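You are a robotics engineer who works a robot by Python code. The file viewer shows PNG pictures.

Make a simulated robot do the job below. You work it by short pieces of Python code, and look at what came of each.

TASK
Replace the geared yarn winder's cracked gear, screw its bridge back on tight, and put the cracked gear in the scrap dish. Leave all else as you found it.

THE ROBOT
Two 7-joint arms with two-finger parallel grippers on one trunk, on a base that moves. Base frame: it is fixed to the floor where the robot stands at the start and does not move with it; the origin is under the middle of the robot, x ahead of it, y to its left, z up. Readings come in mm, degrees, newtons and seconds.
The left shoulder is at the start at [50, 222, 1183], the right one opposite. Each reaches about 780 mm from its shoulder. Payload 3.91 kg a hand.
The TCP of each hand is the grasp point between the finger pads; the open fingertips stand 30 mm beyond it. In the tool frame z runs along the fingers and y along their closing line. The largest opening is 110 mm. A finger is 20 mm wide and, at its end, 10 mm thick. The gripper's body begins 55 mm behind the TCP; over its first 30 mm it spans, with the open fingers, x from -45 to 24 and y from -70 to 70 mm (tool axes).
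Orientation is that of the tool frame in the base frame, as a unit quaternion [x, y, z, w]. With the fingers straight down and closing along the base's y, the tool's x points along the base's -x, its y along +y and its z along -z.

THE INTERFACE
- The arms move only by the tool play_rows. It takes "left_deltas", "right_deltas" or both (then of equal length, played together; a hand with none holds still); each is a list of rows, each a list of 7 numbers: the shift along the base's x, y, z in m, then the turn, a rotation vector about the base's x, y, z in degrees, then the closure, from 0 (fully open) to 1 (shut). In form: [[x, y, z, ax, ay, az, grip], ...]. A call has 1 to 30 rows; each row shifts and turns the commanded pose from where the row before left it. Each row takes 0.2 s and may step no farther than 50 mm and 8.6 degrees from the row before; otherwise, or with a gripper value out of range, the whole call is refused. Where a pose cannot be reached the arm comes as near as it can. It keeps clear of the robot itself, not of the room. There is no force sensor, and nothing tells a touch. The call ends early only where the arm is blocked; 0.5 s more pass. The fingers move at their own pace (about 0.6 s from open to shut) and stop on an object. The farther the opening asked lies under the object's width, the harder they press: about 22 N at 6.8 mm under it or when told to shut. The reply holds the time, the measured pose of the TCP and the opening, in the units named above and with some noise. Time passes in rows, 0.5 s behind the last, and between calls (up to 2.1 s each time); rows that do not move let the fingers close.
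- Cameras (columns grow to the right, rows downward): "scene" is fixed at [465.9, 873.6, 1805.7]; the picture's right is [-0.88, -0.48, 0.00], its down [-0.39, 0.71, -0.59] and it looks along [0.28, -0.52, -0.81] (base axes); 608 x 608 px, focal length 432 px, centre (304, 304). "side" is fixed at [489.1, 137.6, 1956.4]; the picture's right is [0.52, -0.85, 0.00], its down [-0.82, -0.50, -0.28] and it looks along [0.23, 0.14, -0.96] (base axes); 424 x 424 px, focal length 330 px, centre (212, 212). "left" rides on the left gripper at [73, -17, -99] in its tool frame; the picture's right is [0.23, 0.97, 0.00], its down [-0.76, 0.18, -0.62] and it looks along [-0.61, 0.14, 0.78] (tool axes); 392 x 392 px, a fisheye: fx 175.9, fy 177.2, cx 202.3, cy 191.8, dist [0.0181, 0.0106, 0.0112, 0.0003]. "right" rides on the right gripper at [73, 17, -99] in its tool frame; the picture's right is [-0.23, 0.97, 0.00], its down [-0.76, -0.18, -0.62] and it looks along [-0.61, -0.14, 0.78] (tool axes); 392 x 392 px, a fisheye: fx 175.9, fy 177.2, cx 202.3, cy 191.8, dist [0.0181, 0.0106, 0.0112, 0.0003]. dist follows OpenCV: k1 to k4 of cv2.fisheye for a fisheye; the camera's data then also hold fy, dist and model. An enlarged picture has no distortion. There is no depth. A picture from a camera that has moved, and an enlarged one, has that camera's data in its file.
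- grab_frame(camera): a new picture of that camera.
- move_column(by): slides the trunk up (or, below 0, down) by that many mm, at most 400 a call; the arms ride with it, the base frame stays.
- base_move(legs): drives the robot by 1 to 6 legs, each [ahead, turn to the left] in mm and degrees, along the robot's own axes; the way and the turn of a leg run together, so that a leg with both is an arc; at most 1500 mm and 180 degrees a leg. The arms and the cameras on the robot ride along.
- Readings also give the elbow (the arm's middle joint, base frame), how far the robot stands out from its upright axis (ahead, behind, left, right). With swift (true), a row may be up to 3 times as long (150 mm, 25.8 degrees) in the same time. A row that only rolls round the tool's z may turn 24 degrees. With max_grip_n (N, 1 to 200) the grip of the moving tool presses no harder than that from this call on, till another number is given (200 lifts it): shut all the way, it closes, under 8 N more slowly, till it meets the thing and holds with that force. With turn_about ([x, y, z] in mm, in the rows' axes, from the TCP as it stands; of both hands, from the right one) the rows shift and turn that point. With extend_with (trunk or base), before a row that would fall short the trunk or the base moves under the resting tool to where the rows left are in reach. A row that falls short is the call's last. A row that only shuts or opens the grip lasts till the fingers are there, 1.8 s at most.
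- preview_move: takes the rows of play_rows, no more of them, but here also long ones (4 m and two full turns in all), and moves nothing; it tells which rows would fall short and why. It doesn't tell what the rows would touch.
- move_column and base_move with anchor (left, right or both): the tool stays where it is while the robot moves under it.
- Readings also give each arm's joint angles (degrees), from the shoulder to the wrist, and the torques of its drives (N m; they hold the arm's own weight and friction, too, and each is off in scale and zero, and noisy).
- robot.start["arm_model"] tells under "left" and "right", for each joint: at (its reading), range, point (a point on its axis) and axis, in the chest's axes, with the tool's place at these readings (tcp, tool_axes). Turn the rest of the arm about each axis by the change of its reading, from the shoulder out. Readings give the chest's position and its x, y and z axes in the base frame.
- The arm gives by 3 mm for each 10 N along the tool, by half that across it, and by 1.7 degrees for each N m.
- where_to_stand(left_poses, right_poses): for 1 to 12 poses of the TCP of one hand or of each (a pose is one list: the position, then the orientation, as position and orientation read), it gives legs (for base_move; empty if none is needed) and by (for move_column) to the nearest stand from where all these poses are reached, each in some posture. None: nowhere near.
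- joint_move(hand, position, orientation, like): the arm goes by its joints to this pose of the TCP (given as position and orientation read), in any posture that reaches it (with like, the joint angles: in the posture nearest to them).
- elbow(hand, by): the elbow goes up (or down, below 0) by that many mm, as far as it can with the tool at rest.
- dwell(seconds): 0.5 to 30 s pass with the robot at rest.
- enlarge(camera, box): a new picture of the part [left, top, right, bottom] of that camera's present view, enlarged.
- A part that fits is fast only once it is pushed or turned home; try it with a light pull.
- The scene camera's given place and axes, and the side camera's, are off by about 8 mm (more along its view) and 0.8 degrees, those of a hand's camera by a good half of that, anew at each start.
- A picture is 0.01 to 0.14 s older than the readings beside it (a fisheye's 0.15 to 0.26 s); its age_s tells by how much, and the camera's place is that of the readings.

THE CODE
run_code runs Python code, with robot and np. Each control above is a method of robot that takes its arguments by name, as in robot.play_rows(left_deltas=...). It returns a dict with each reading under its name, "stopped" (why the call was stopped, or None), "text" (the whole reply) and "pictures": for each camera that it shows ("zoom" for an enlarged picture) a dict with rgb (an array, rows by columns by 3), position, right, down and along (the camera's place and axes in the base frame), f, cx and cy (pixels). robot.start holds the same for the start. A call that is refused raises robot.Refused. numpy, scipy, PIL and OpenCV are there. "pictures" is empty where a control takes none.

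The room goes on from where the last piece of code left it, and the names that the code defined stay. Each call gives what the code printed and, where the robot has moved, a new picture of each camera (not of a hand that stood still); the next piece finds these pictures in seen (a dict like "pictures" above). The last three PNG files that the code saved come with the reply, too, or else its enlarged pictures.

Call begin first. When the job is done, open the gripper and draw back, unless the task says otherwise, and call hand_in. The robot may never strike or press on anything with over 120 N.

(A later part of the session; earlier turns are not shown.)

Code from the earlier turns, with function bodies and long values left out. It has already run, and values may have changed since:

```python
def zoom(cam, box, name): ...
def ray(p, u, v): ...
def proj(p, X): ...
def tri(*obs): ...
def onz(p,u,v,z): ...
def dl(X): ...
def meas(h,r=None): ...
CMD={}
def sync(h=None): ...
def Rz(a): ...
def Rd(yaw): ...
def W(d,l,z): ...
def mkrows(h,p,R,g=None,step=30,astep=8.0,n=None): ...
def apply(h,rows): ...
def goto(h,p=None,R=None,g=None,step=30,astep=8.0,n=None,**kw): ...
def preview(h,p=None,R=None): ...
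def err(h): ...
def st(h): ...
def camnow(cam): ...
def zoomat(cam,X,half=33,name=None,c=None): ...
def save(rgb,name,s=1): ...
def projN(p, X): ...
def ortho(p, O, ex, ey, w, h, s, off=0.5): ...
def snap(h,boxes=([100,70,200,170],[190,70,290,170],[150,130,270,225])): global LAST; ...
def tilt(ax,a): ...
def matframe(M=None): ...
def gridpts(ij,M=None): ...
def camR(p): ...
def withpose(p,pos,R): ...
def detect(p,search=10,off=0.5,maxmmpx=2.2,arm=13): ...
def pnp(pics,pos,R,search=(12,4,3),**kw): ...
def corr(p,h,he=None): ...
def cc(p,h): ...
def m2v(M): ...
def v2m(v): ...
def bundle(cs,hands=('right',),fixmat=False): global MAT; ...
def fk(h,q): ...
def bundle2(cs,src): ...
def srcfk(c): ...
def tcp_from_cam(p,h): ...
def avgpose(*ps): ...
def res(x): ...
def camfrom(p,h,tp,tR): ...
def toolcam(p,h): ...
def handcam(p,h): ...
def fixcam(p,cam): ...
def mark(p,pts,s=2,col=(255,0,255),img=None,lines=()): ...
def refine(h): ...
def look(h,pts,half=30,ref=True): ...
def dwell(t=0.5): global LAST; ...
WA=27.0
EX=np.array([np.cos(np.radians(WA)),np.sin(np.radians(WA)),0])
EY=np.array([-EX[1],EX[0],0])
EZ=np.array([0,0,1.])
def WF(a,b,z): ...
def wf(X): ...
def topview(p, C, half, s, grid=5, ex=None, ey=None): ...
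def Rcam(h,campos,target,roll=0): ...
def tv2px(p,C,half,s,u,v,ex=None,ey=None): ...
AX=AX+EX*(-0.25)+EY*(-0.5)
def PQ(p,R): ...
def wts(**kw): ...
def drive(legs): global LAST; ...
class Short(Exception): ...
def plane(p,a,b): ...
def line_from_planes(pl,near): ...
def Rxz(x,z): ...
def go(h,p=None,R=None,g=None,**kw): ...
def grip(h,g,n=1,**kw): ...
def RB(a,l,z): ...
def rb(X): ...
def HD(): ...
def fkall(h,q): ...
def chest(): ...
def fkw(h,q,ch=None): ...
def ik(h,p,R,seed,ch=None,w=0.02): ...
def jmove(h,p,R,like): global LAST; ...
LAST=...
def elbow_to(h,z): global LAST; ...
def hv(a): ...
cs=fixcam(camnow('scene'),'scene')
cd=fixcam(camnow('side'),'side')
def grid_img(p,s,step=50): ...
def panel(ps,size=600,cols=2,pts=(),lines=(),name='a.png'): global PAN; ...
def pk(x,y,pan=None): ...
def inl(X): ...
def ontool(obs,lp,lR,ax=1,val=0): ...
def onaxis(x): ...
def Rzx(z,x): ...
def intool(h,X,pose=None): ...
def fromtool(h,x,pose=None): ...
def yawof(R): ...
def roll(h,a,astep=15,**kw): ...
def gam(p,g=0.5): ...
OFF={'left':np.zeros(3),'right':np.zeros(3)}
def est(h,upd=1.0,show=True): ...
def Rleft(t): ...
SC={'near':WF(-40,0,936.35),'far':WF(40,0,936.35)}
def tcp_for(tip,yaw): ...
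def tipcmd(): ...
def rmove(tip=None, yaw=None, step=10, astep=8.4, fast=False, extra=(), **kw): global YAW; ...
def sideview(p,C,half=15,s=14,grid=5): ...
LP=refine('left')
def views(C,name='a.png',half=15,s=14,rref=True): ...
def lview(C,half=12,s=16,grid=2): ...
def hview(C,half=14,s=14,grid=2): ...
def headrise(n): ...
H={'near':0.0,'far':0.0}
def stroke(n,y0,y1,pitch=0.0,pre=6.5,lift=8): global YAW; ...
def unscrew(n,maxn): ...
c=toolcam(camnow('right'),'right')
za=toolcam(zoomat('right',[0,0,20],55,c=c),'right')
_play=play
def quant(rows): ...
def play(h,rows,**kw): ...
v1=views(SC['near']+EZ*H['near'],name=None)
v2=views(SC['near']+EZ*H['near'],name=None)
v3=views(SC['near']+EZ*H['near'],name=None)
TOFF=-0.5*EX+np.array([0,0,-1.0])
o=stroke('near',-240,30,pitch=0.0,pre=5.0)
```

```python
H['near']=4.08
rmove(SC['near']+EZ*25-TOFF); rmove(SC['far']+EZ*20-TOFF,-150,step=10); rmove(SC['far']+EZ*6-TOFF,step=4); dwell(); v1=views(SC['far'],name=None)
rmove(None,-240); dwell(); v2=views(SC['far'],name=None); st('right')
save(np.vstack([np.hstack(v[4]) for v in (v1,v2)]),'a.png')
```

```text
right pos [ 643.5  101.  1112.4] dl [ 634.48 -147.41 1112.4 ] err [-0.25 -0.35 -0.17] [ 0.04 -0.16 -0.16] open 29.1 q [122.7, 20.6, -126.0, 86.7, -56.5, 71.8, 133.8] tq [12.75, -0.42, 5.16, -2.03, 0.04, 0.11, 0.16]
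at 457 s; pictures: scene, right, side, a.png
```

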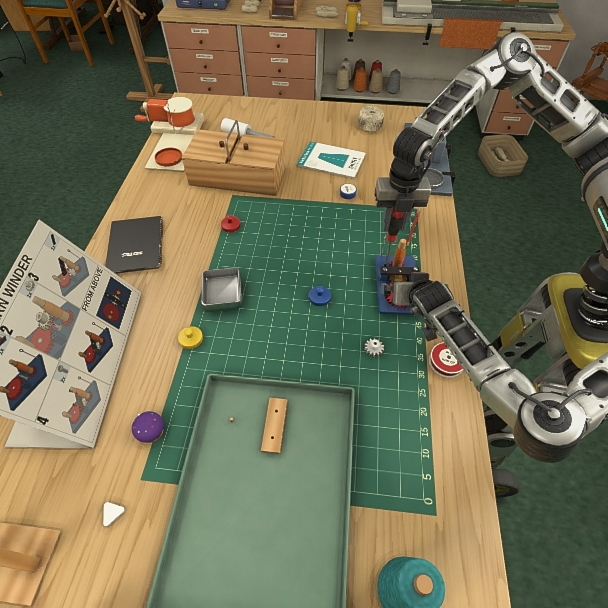

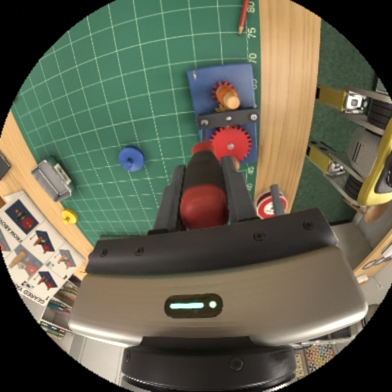

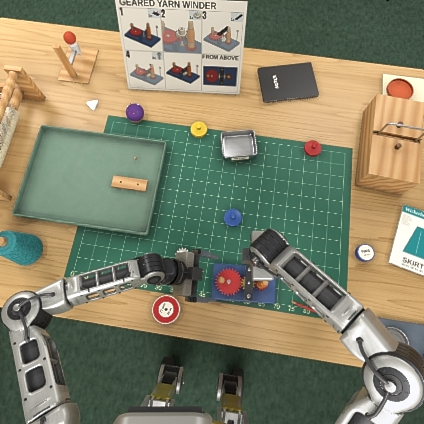

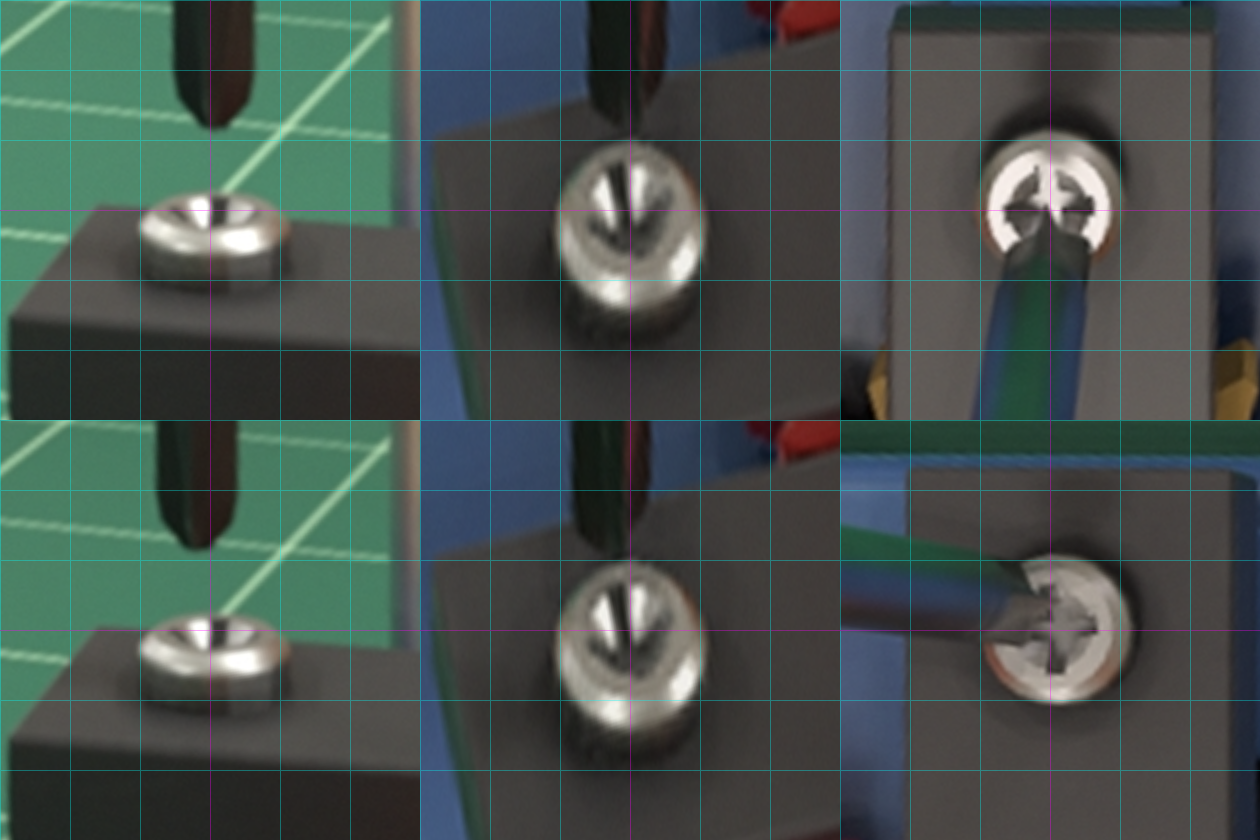

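```python
TOFF=0.5*EX+np.array([0,0,-0.4])
rmove(SC['far']+EZ*6-TOFF); dwell()
unscrew('far',3); st('right')
```

```text
far turn 270 rise 0.67 dx 0.08 match 0.97 | ez 4.9 4.5 t1 9.81 10.61 t7 0.18 q7 -128.8
far turn 540 rise 1.42 dx 0.08 match 0.96 | ez 4.5 3.4 t1 10.02 10.46 t7 0.15 q7 -128.7
far turn 810 rise 2.17 dx 0.08 match 0.95 | ez 3.7 3.4 t1 9.15 10.62 t7 0.18 q7 -128.4
right pos [ 643.   100.  1115.8] dl [ 633.64 -148.15 1115.8 ] err [ 0.25 -0.55 -0.37] [-0.03  0.11 -0.34] open 29.1 q [104.5, 27.6, -98.0, 86.9, -77.0, 89.6, -128.4] tq [13.03, -0.43, 6.53, -0.13, 0.06, 0.04, 0.2]
at 508 s; pictures: scene, right, side, a.png
```

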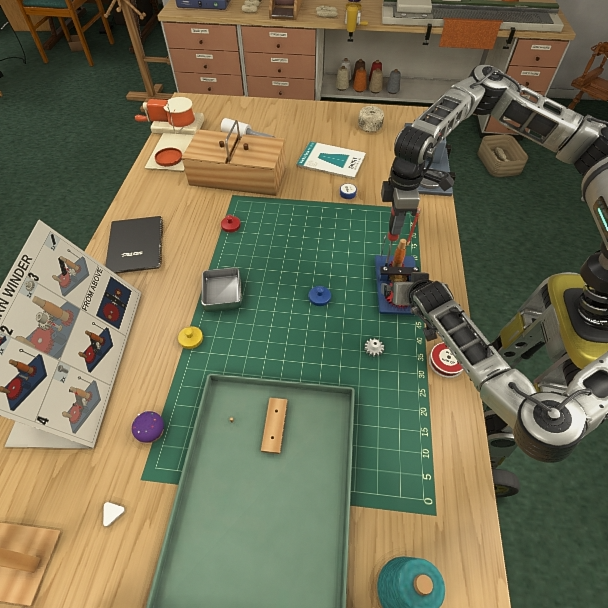

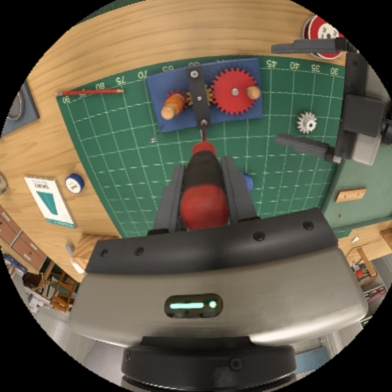

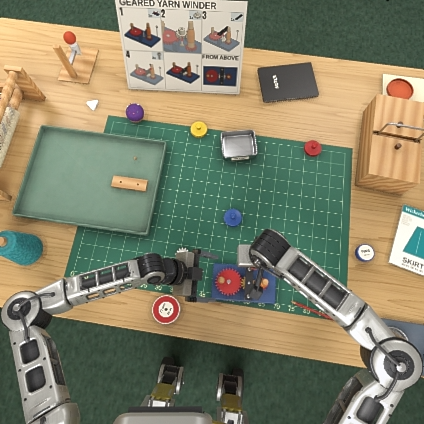

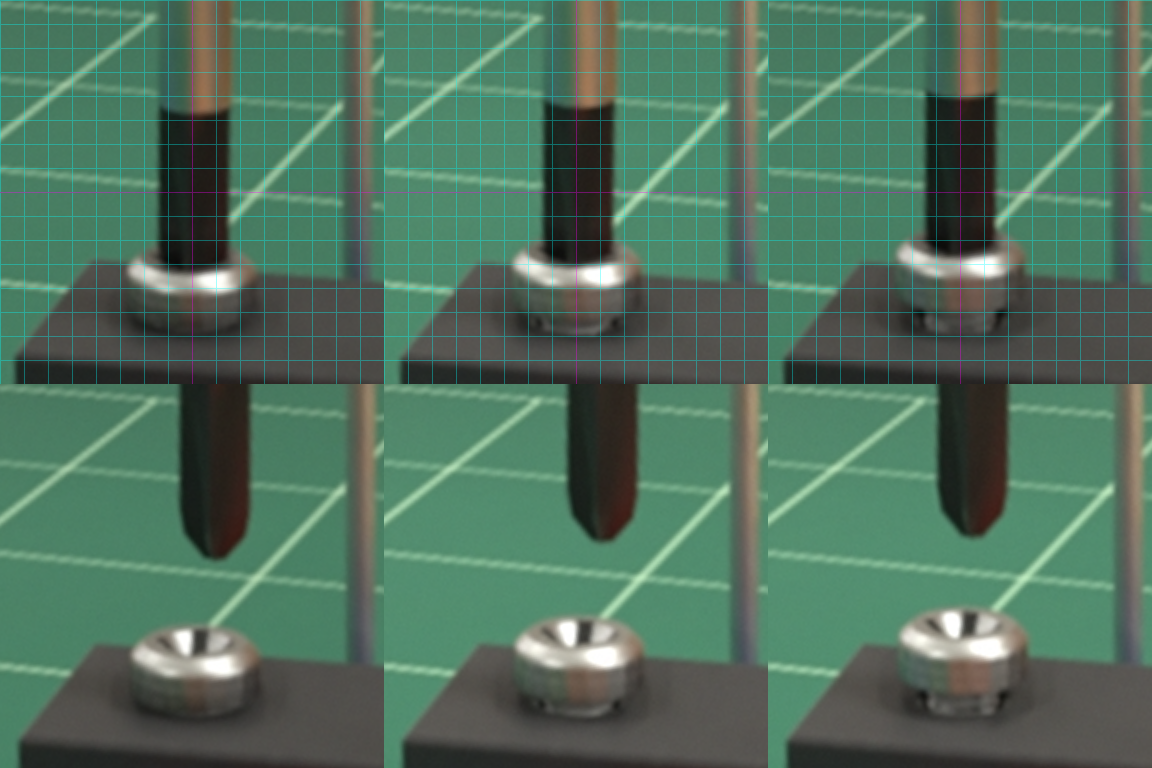

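```python
TOFF=0.1*EX+np.array([0,0,-0.6])
unscrew('far',4); st('right')
```

```text
far turn 1080 rise 2.92 dx 0.17 match 0.95 | ez 3.9 3.0 t1 10.46 11.04 t7 0.17 q7 -128.5
far turn 1350 rise 3.67 dx 0.17 match 0.94 | ez 3.9 5.1 t1 8.96 10.78 t7 0.17 q7 -128.5
far turn 1620 rise 3.92 dx 0.25 match 0.96 | ez 4.3 2.1 t1 10.07 10.7 t7 0.17 q7 -128.3
stop: change 0.25
right pos [ 642.6  100.2 1119.3] dl [ 633.34 -147.82 1119.3 ] err [-0.55 -0.45  0.73] [ 0.17 -0.19 -0.45] open 29.1 q [104.7, 27.8, -98.1, 87.2, -77.1, 89.4, -128.3] tq [13.23, -0.5, 6.54, -0.28, 0.07, 0.04, 0.23]
at 566 s; pictures: scene, side, a.png
```

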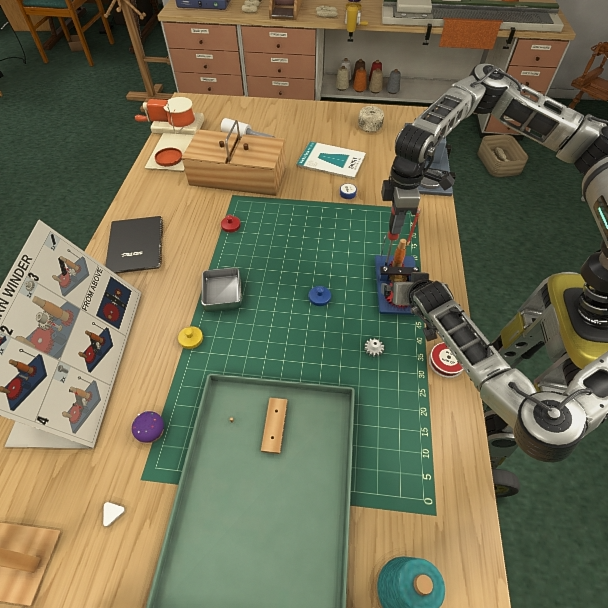

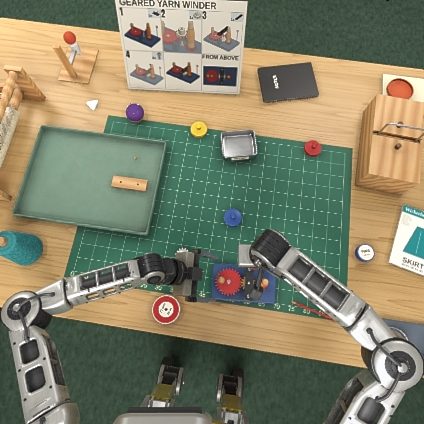

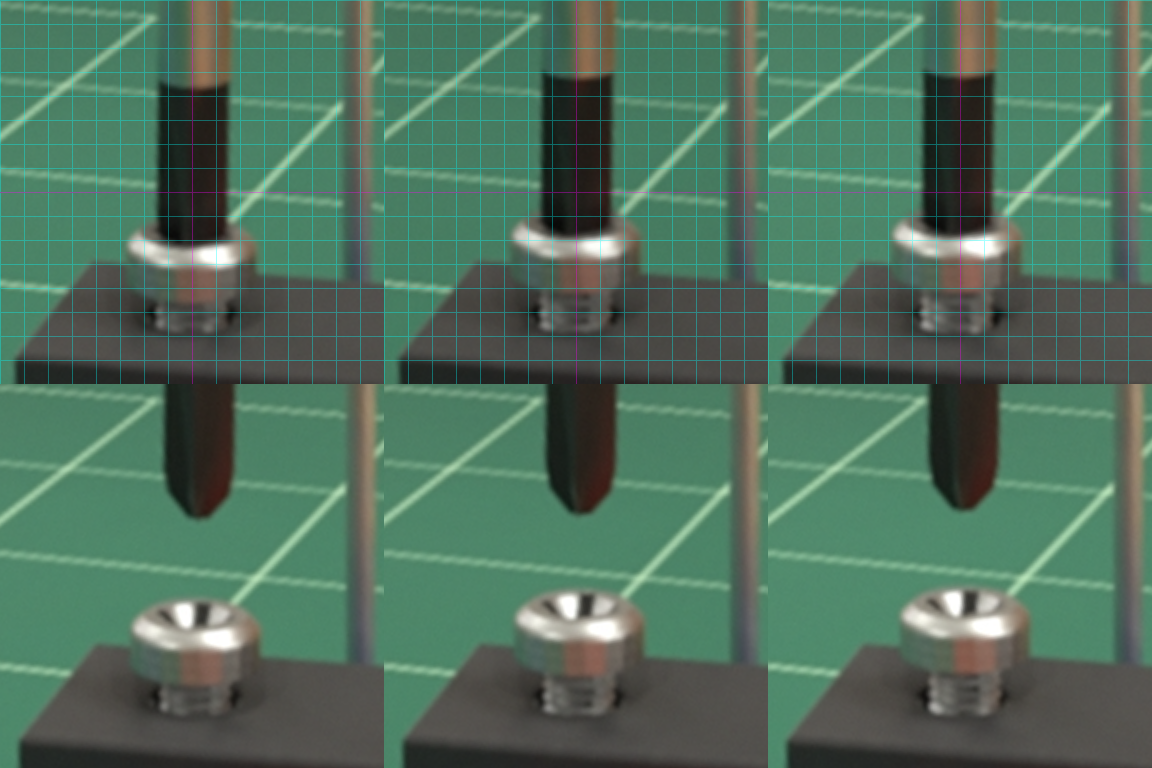

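```python
H['far']=3.92
o=stroke('far',-60,30,pitch=0.0,pre=5.0)
rmove(SC['far']+EZ*40); rmove(WF(105,-10,975),step=15); rmove(WF(105,-100,960),-63,step=15); est('right',0); st('right')
c=camfrom(camnow('left'),'left',*LP[:2]); zl=camfrom(zoomat('left',WF(0,-39,970),35,c=c),'left',*LP[:2])
a=sideview(zl,WF(0,-39,980),40,7,5)
zr,RP=look('right',[WF(0,0,915)],[35])
save(np.hstack([a,topview(zr[0],WF(0,0,908.2),56,5,10)]),'a.png')
```

```text
far turn 1710 rise 4.08 dx 0.25 match 0.96 | ez 2.4 2.4 t1 11.04 11.57 t7 0.16 q7 -128.7
est right n 34 off [ 0.72 -0.63  0.25] rot [ 0.04  0.09 -0.25] reading off [ 0.15 -0.75  0.33]
right pos [ 746.2   40.5 1129.5] dl [ 707.04 -241.98 1129.5 ] err [ 0.15 -0.75  0.33] [ 0.    0.   -0.18] open 29.1 q [107.9, 29.4, -106.5, 66.4, -72.7, 89.6, -59.1] tq [14.61, -1.07, 6.15, -0.79, 0.08, 0.07, 0.15]
at 581 s; pictures: scene, right, side, a.png
```

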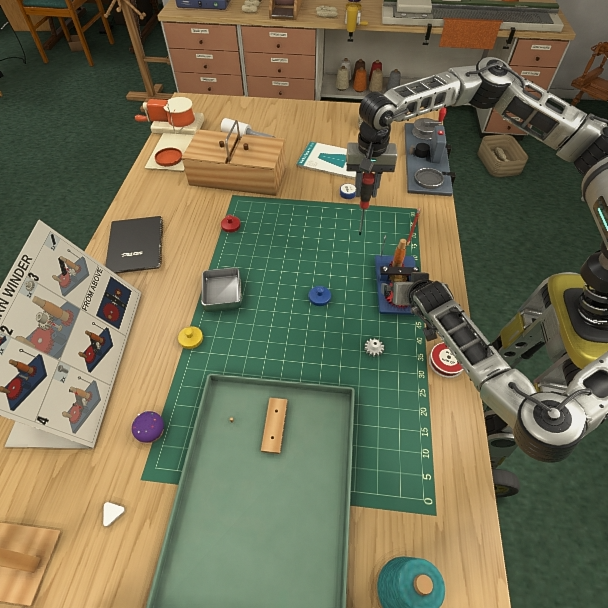

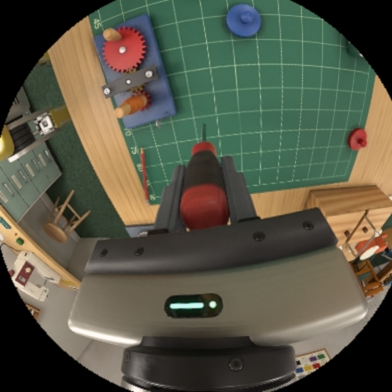

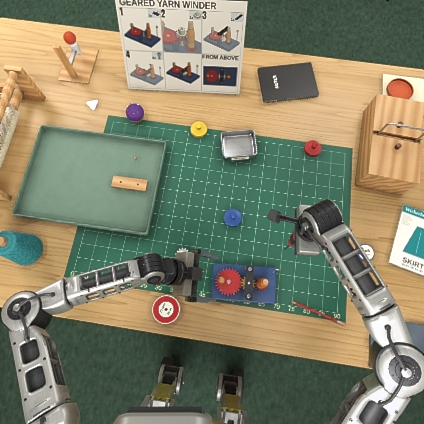

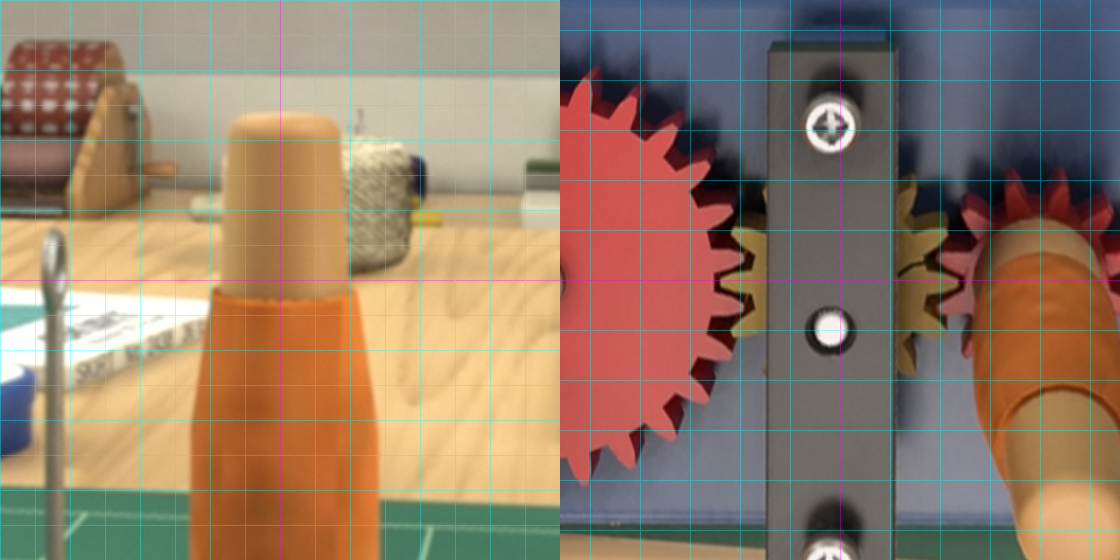

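```python
Rb=tilt(EY,-5)*Rd(WA); zb=Rb.apply([0,0,1]); print(zb@EX)
PB=WF(-29,0,925.8)-zb*30
go('left',WF(-20,120,1060),Rleft(20),g=1-36/110,step=15)
go('left',WF(-45,60,1060),Rb,step=15); go('left',PB-zb*90,step=12); est('left'); 
go('left',PB-zb*25,step=10); est('left',0.7); st('left')
Z,t=look('left',[WF(-25,0,932)],[45])
def rview(C,half=30):
    c=camfrom(camnow('right'),'right',*RP[:2]); return camfrom(zoomat('right',C,half,c=c),'right',*RP[:2])
zr=rview(WF(-10,0,935),30); zs=fixcam(zoomat('scene',WF(-10,0,935),28,c=cs),'scene')
panel([Z[0],zr,zs],520,3)
```

```text
0.08715574274765817
est left n 6 off [0.12 0.05 1.21] rot [0.05 0.   0.07] reading off [-0.36  1.38  0.8 ]
est left n 2 off [0.22 0.57 0.04] rot [0.02 0.01 0.1 ] reading off [-0.06 -0.12 -0.2 ]
left pos [578.4  65.4 981.3] dl [ 560.78 -156.03  981.3 ] err [-0.06 -0.12 -0.2 ] [0.05 0.02 0.06] open 35.7 q [91.7, -8.5, -105.2, 75.8, 90.4, -75.4, 88.7] tq [17.76, 0.81, 4.4, -0.11, 0.0, 0.09, 0.06]
at 590 s; pictures: scene, left, side, a.png
```

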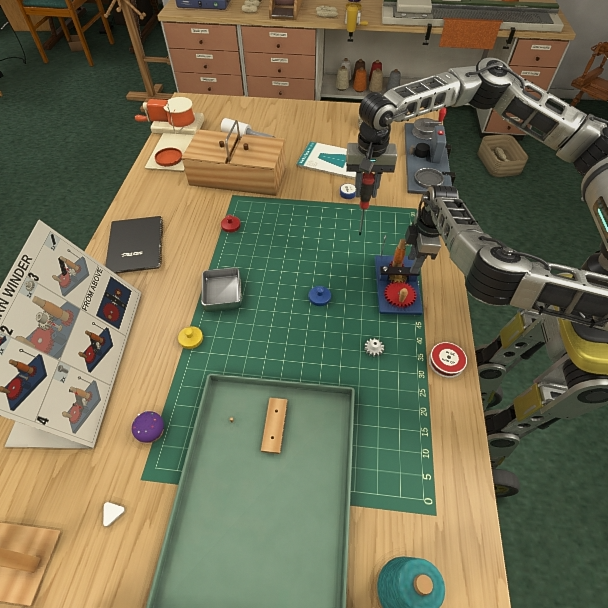

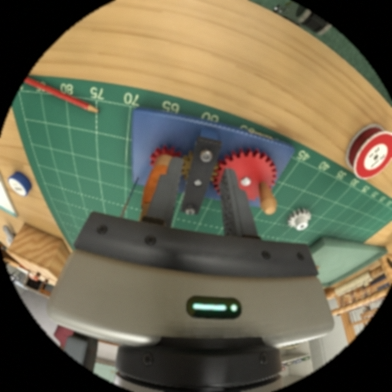

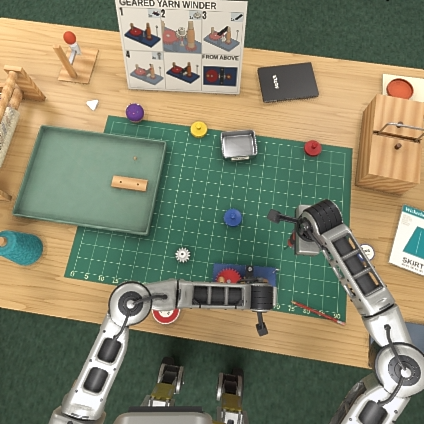

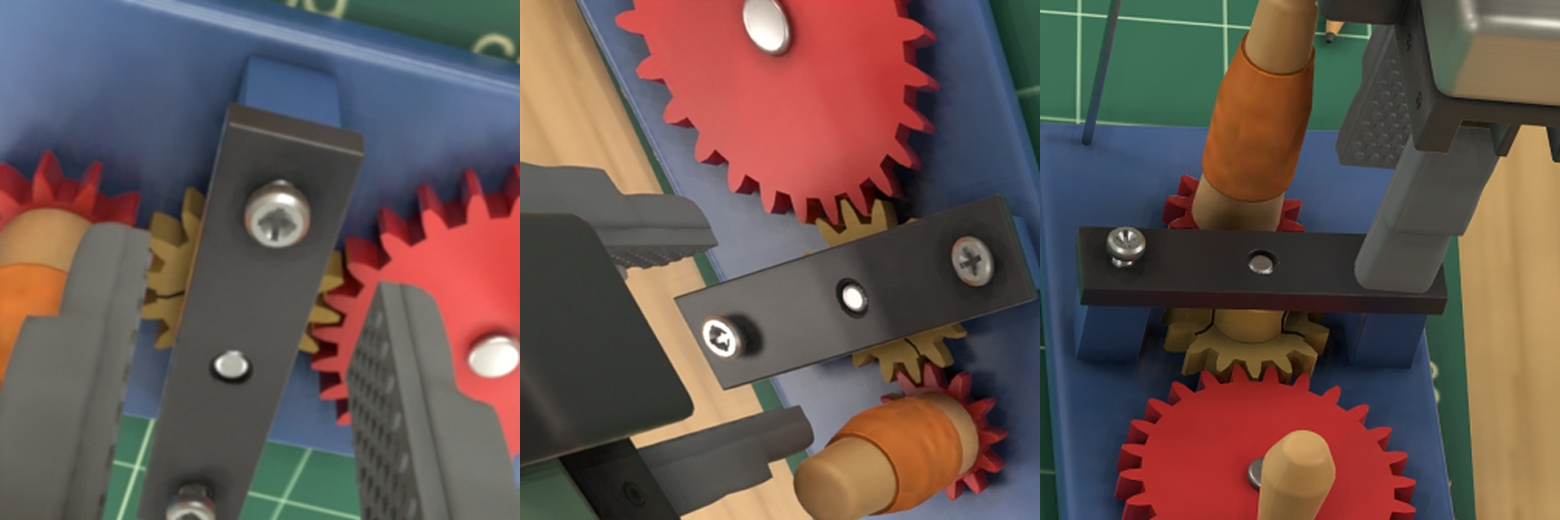

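```python
OFF['left']=np.array([0.1,0.5,0.2])
go('left',PB,step=5); dwell(); st('left')
def ltool(x,half=45):
    c=toolcam(camnow('left'),'left'); return toolcam(zoomat('left',x,half,c=c),'left')
def bridge_in_tool(half=56,s=6):
    # top view of the bridge's top plane in the hand's own frame (assumes the planned grasp)
    p=ltool([0,0,25],55); pw=camfrom(p,'left',PB,Rb); return topview(pw,WF(-10,0,932),half,s,4), pw
B0,B0p=bridge_in_tool()
zs=fixcam(zoomat('scene',WF(-20,0,930),18,c=cs),'scene')
save(np.hstack([B0,topview(zs,WF(-20,18,930),28,12,5,ex=-EX,ey=-EZ)]),'a.png')
```

```text
left pos [578.4  68.  954.7] dl [ 561.76 -153.62  954.7 ] err [-0.76 -0.02 -0.8 ] [0.05 0.02 0.06] open 35.7 q [89.7, -9.2, -108.0, 74.4, 89.5, -72.5, 88.6] tq [17.41, 0.46, 4.4, 0.01, 0.02, 0.04, 0.01]
at 592 s; pictures: scene, left, side, a.png
```

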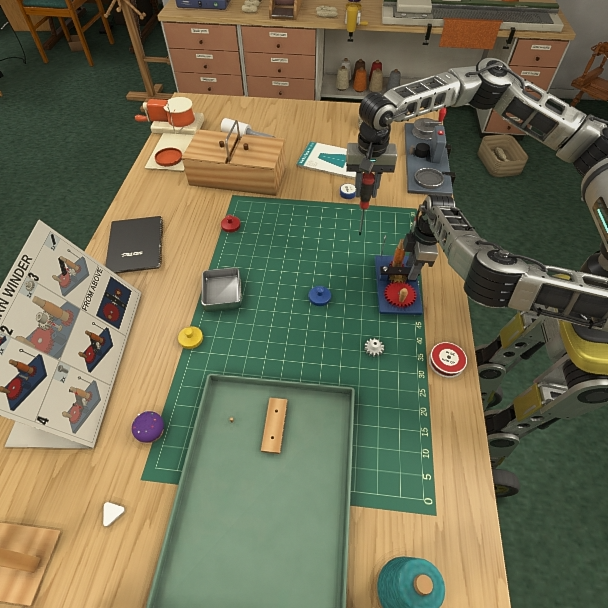

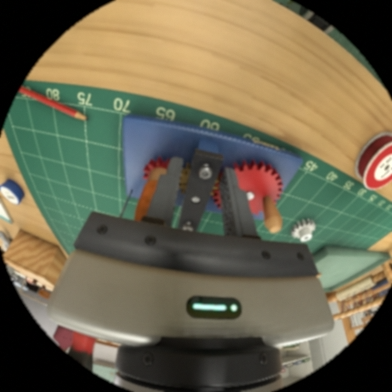

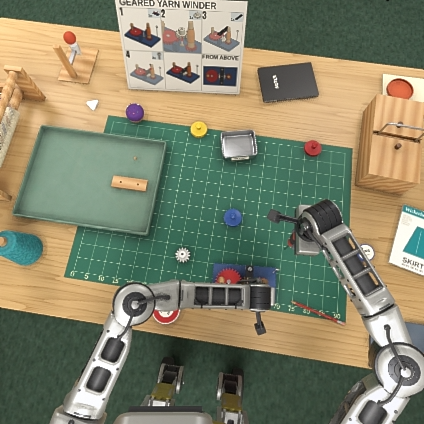

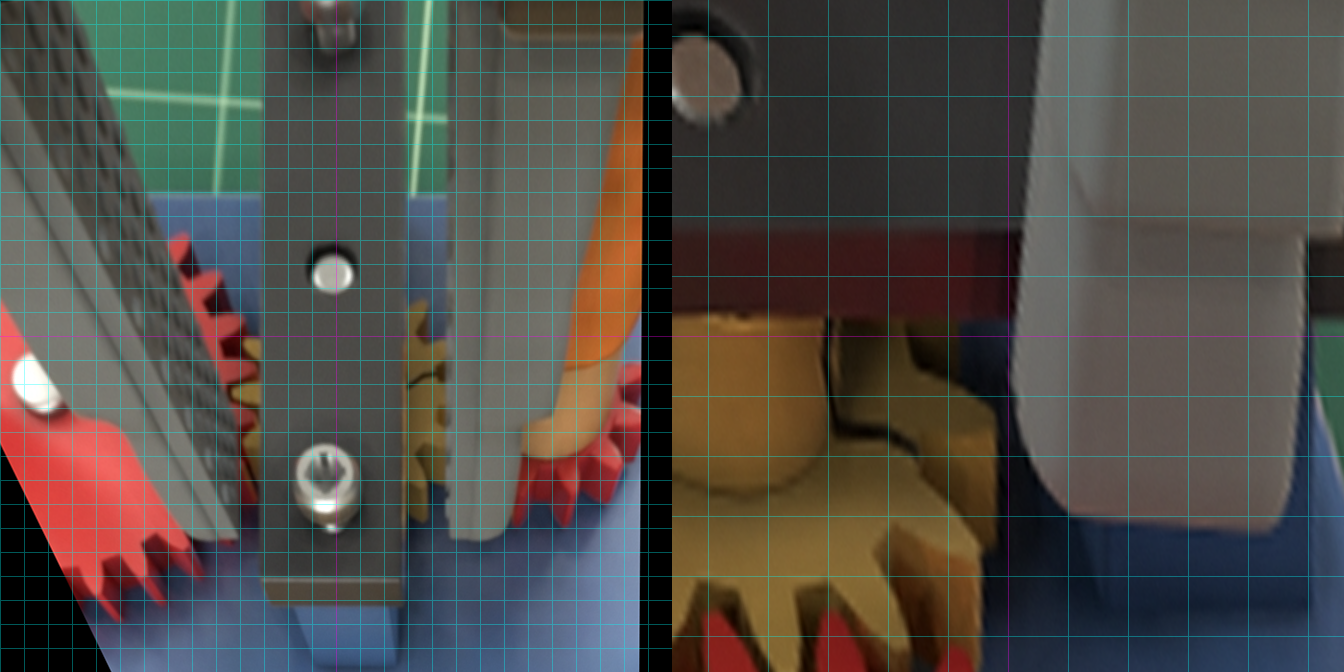

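```python
goto('left',CMD['left'][0]+EY*0.7+EZ*0.3)
grip('left',1.0,2); dwell(); st('left')
BR_CMD=(CMD['left'][0].copy(),CMD['left'][1])
B1,B1p=bridge_in_tool()
ps=[]
for dz in (3,2,2,3):
    goto('left',CMD['left'][0]+EZ*dz,step=1); dwell(); print(err('left'),LAST['left_joint torques'],LAST['left_opening'])
    ps.append(fixcam(zoomat('scene',WF(0,0,925),26,c=cs),'scene'))
    if err('left')[0][2]<-3: break
panel(ps,600,2)
```

```text
left pos [578.5  69.1 955.7] dl [ 562.26 -152.64  955.7 ] err [-0.36  0.48 -0.1 ] [0.05 0.02 0.06] open 23.2 q [89.8, -9.0, -108.0, 74.7, 89.4, -72.5, 88.7] tq [17.8, -0.06, 4.48, -0.39, -0.01, 0.02, 0.04]
(array([ 0.74, -0.92, -0.5 ]), array([-0.03,  0.36, -0.08])) [19.82, 0.98, 4.52, -0.77, -0.44, 0.13, 0.03] 23.2
(array([-0.66,  0.28, -0.5 ]), array([-0.06, -0.01,  0.05])) [18.67, 0.38, 4.68, -0.43, -0.13, 0.1, 0.05] 23.2
(array([0.64, 0.08, 0.1 ]), array([-0.06, -0.01,  0.05])) [18.17, 0.29, 4.65, -0.32, -0.05, 0.1, 0.02] 23.2
(array([-0.16, -0.32, -1.2 ]), array([0.02, 0.13, 0.06])) [18.36, 0.4, 4.84, -0.15, -0.06, 0.1, 0.04] 23.2
at 599 s; pictures: scene, left, side, a.png
```

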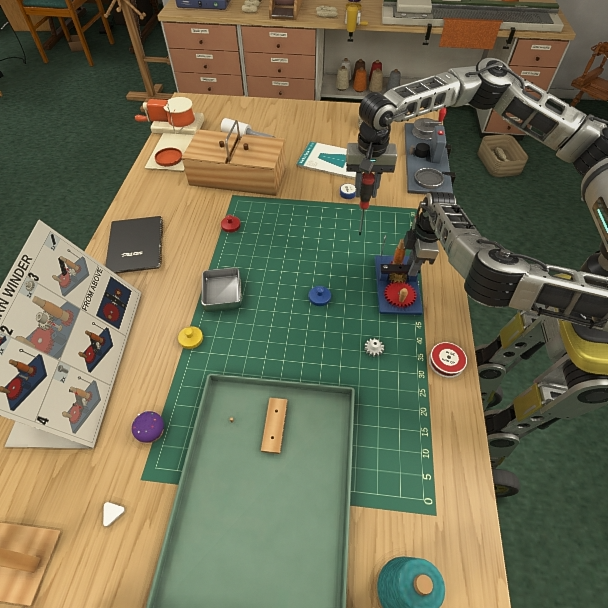

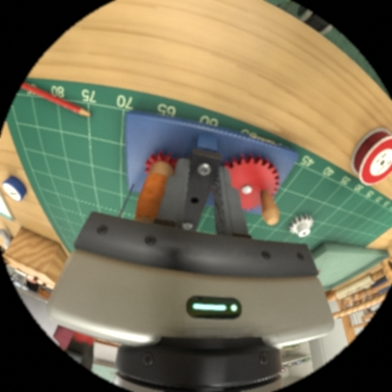

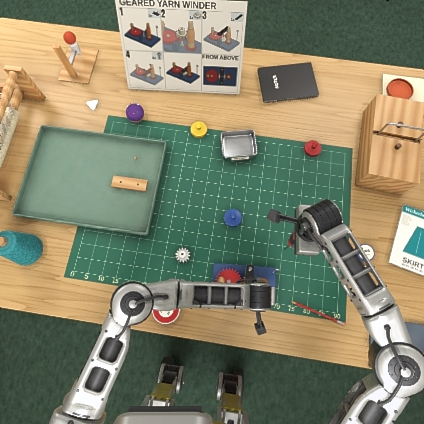

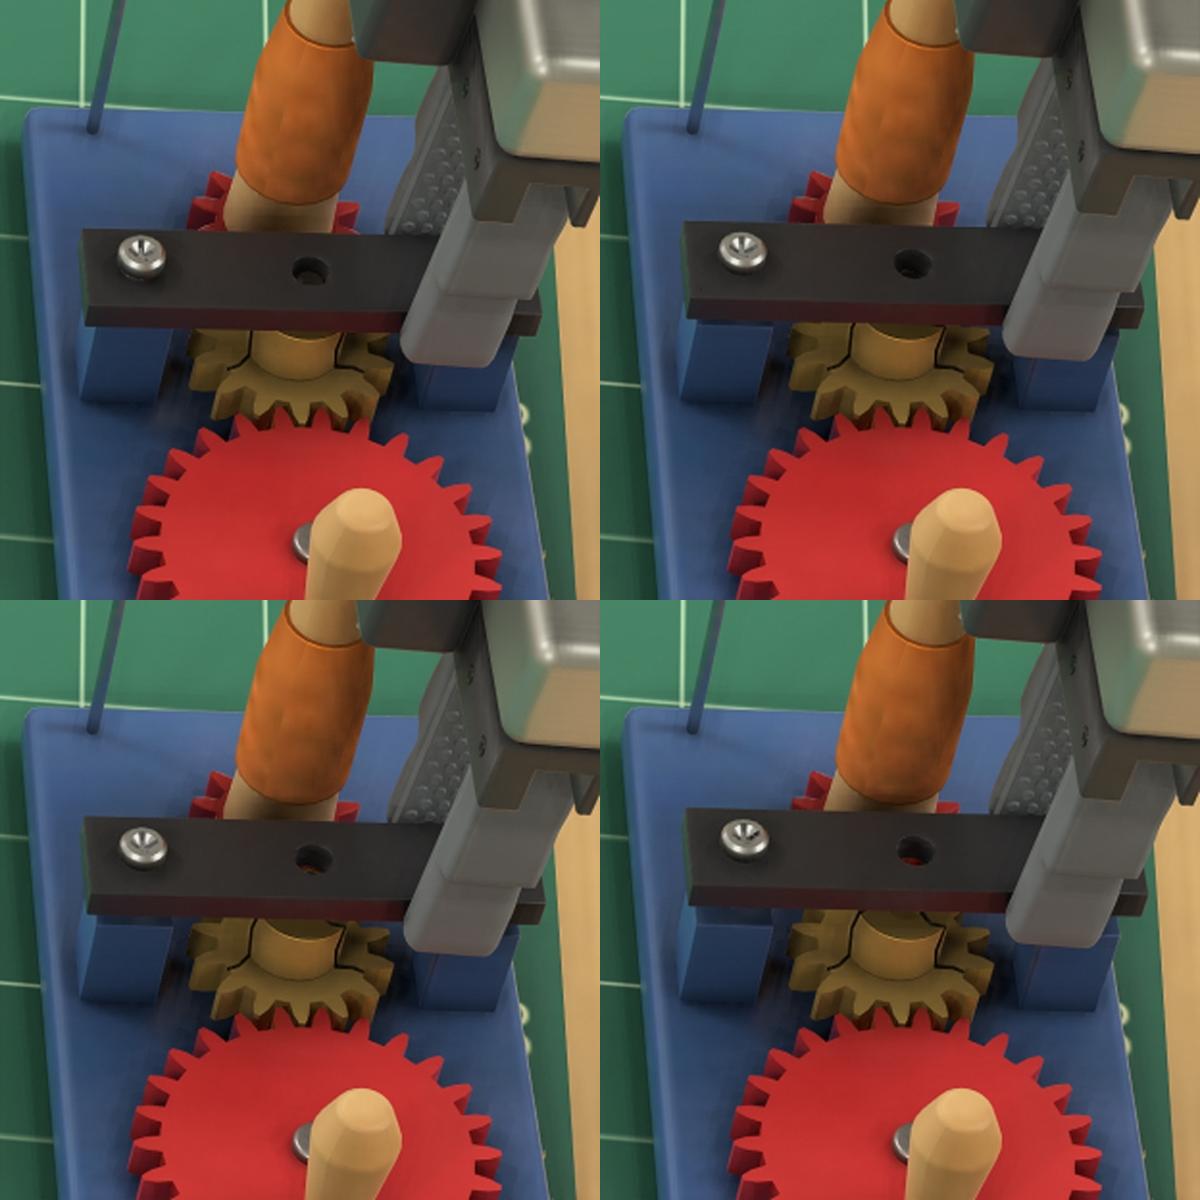

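```python
goto('left',BR_CMD[0]+EZ*55,step=5); dwell()
B2,B2p=bridge_in_tool()
PARKB=W(585,130,0)-AX; PARKB[2]=0
goto('left',BR_CMD[0]+EZ*55+PARKB,step=12); est('left',0)
goto('left',BR_CMD[0]+PARKB+EZ*(879.8-925+14),step=6); est('left',0)
zs=fixcam(zoomat('scene',AX+PARKB+EZ*895,28,c=cs),'scene'); zr=rview(WF(0,0,915),25)
save(np.hstack([B1,B2]),'b.png'); panel([zs,zr],640,2)
```

```text
est left n 7 off [-0.08  0.63  0.97] rot [0.05 0.15 0.08] reading off [-0.36  1.08  0.4 ]
est left n 1 off [-0.49  0.68  0.06] rot [0.02 0.09 0.07] reading off [-1.16  0.08 -0.7 ]
at 611 s; pictures: scene, left, side, b.png, a.png
```

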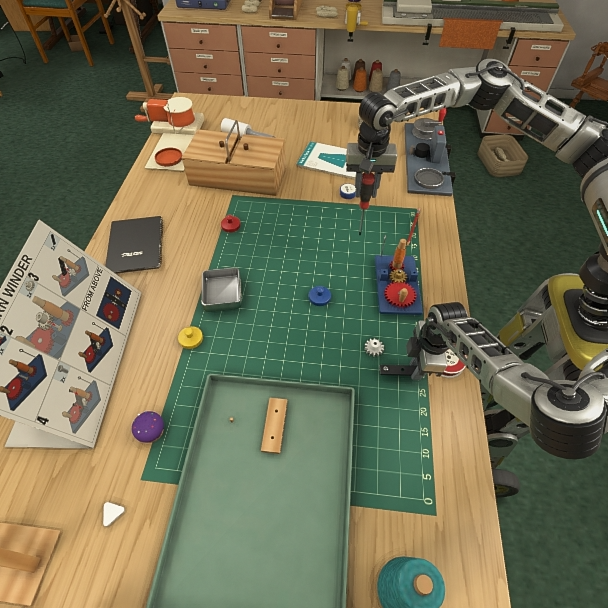

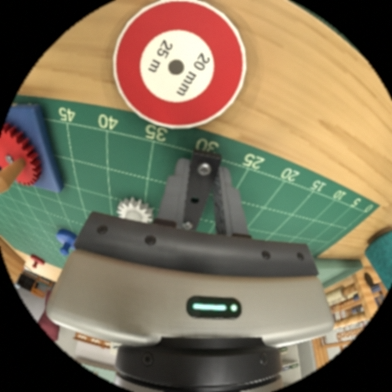

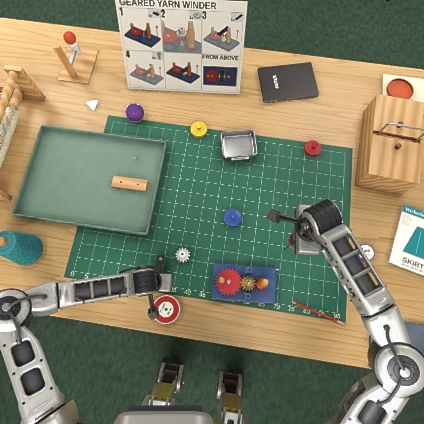

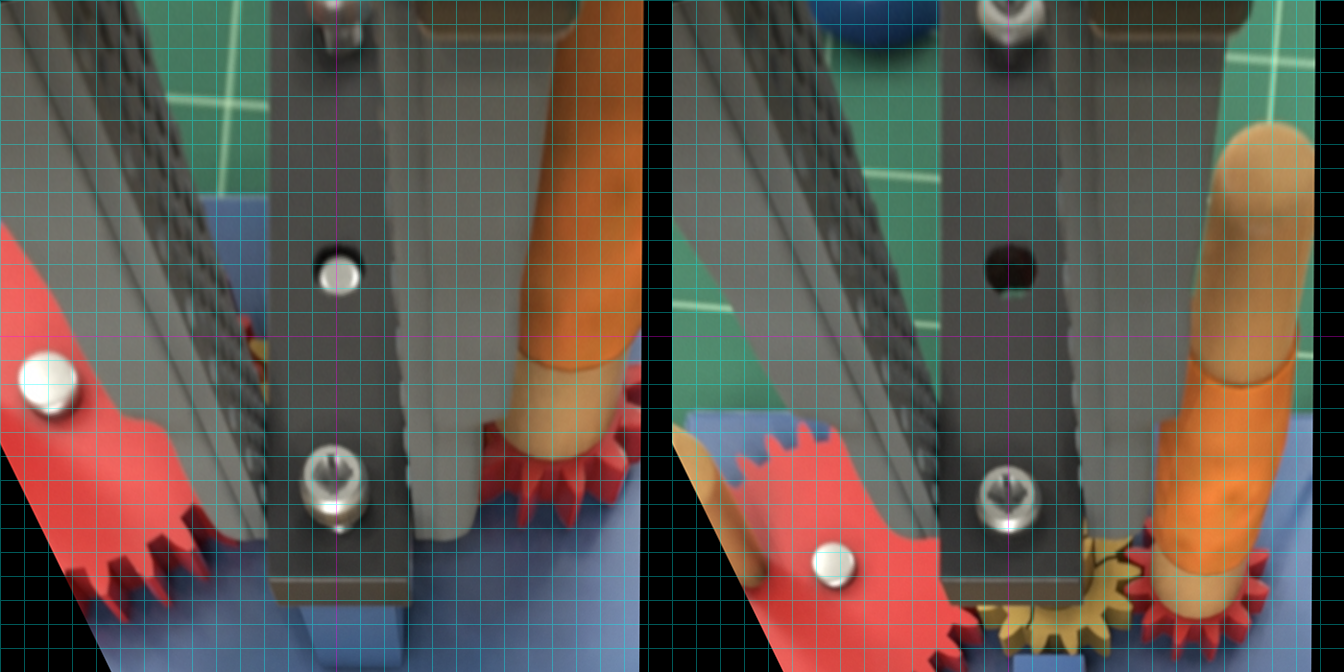

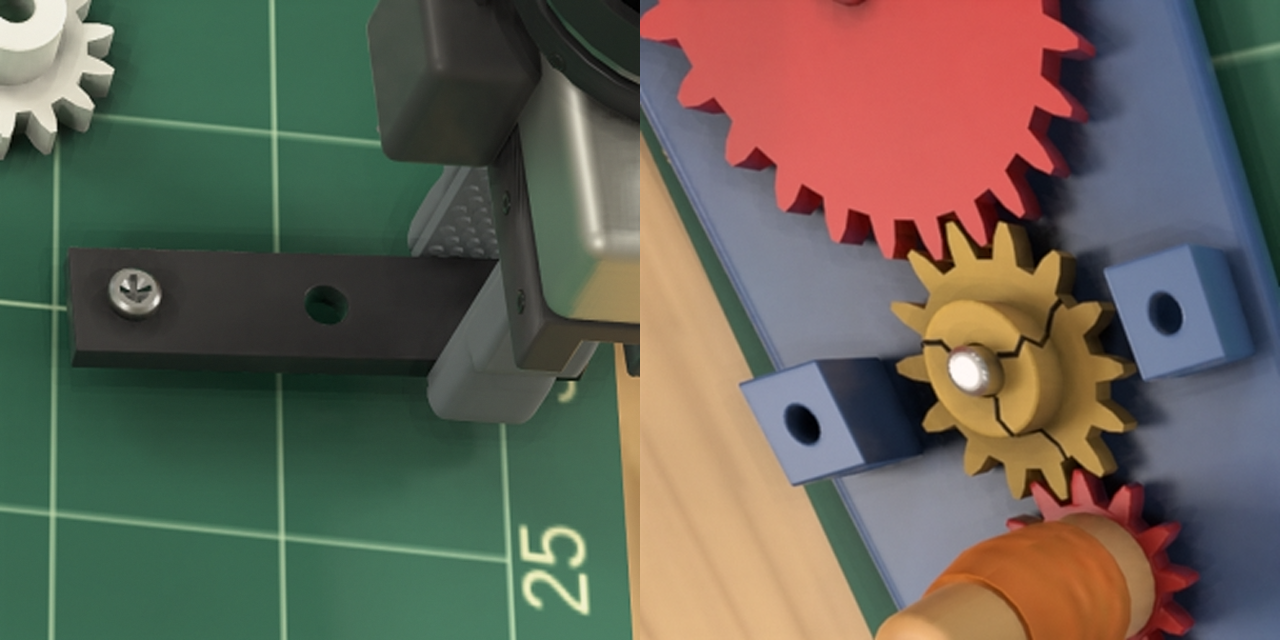

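```python
ps=[]
for h_ in (7,4,2,0):
    goto('left',BR_CMD[0]+PARKB+EZ*(879.8-925+h_),step=1.5); dwell(); print(h_,err('left'),LAST['left_joint torques'])
    zs=fixcam(zoomat('scene',AX+PARKB+EZ*888,28,c=cs),'scene'); ps.append(zs)
panel(ps,600,2)
```

```text
7 (array([-0.16,  0.08,  0.3 ]), array([0.16, 0.04, 0.06])) [17.19, 0.34, 4.46, 0.66, -0.02, 0.08, 0.02]
4 (array([-0.76,  0.28,  1.1 ]), array([ 0.05,  0.02, -0.08])) [16.55, 0.24, 4.7, 0.86, -0.03, 0.1, 0.05]
2 (array([1.24, 0.68, 0.2 ]), array([0.13, 0.15, 0.06])) [16.47, 0.09, 4.49, 0.88, 0.0, 0.11, 0.04]
0 (array([0.14, 1.58, 1.2 ]), array([ 0.03,  0.13, -0.08])) [16.38, 0.61, 4.46, 0.64, -0.03, 0.15, 0.04]
at 617 s; pictures: scene, left, side, a.png
```

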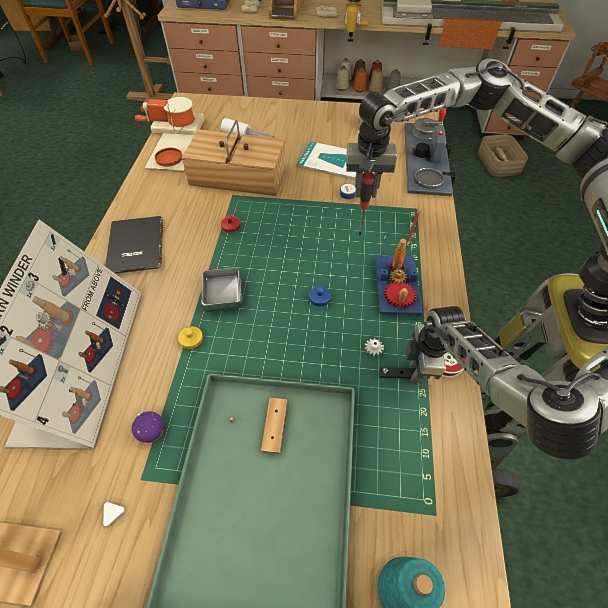

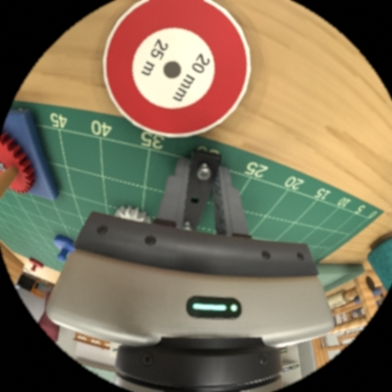

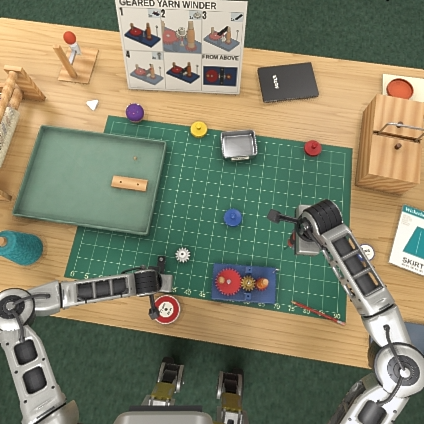

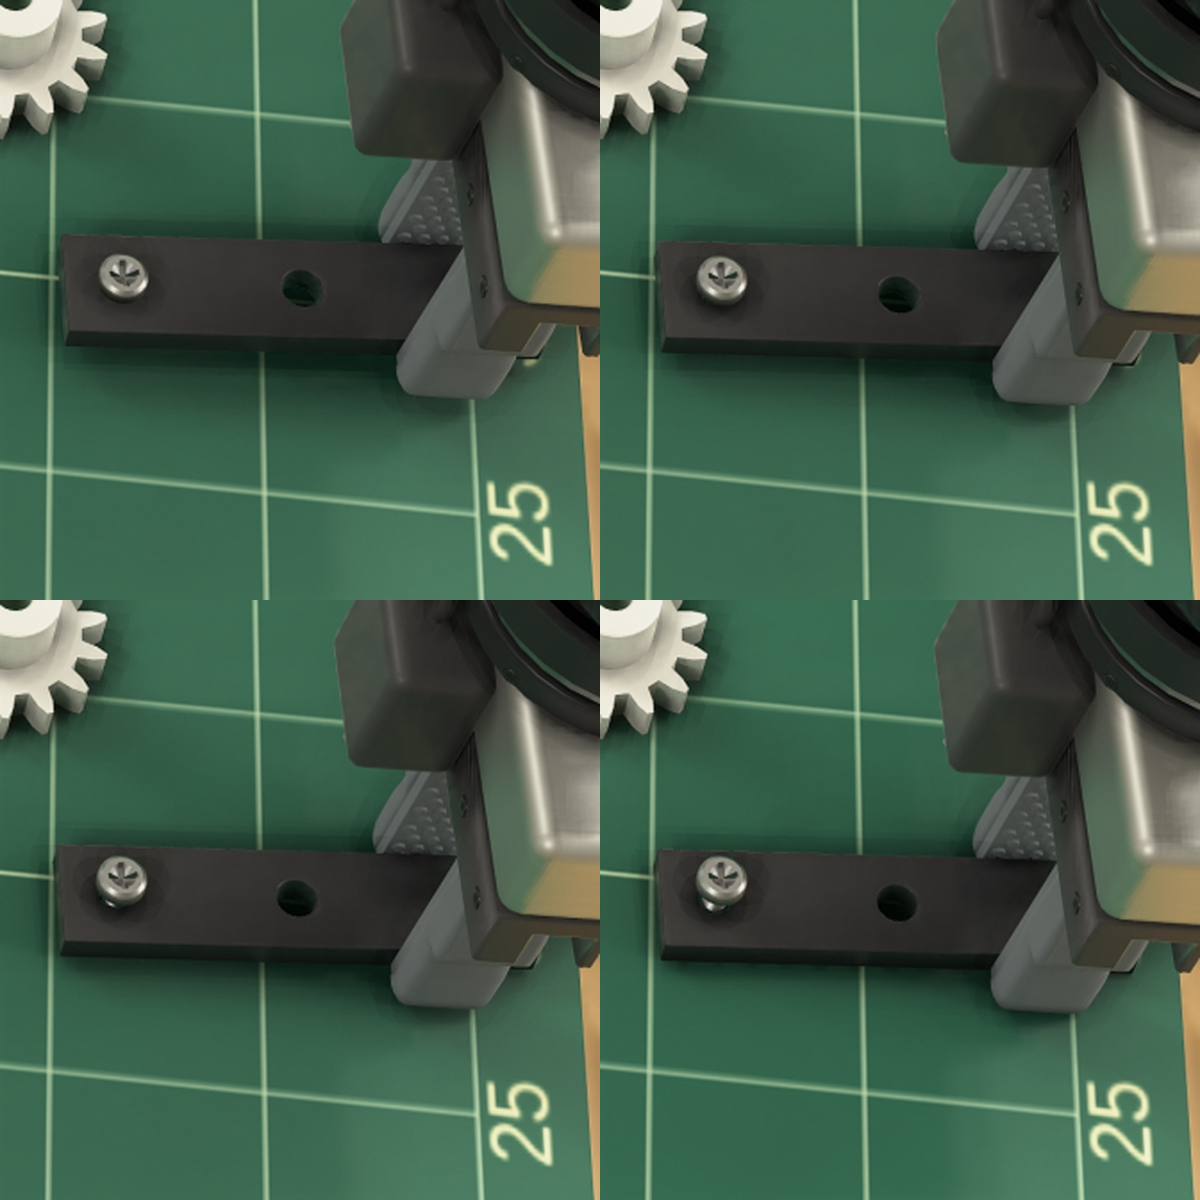

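```python
goto('left',CMD['left'][0]-EZ*0.8); dwell(); print(err('left'),LAST['left_joint torques'])
BR_PARK=(CMD['left'][0].copy(),CMD['left'][1])
B3,_=bridge_in_tool()
grip('left',1-38/110,2); dwell(); B4,_=bridge_in_tool()
goto('left',CMD['left'][0]-zb*30,step=6); goto('left',CMD['left'][0]+EZ*70,step=20); dwell()
save(np.hstack([B3,B4]),'b.png')
zd=fixcam(zoomat('side',WF(0,0,915),18,c=cd),'side'); zr=rview(WF(0,0,915),25); zs=fixcam(zoomat('scene',WF(0,0,915),22,c=cs),'scene')
OLDV=(zd,zr,zs)
save(np.vstack([np.hstack([topview(p,WF(0,0,z),52,5,10) for p in (zd,zr,zs)]) for z in (908.2,925)]),'a.png')
```

```text
(array([0.14, 1.68, 2.  ]), array([0.02, 0.13, 0.06])) [15.74, 0.32, 4.26, 0.72, 0.01, 0.17, 0.03]
at 622 s; pictures: scene, left, side, b.png, a.png
```

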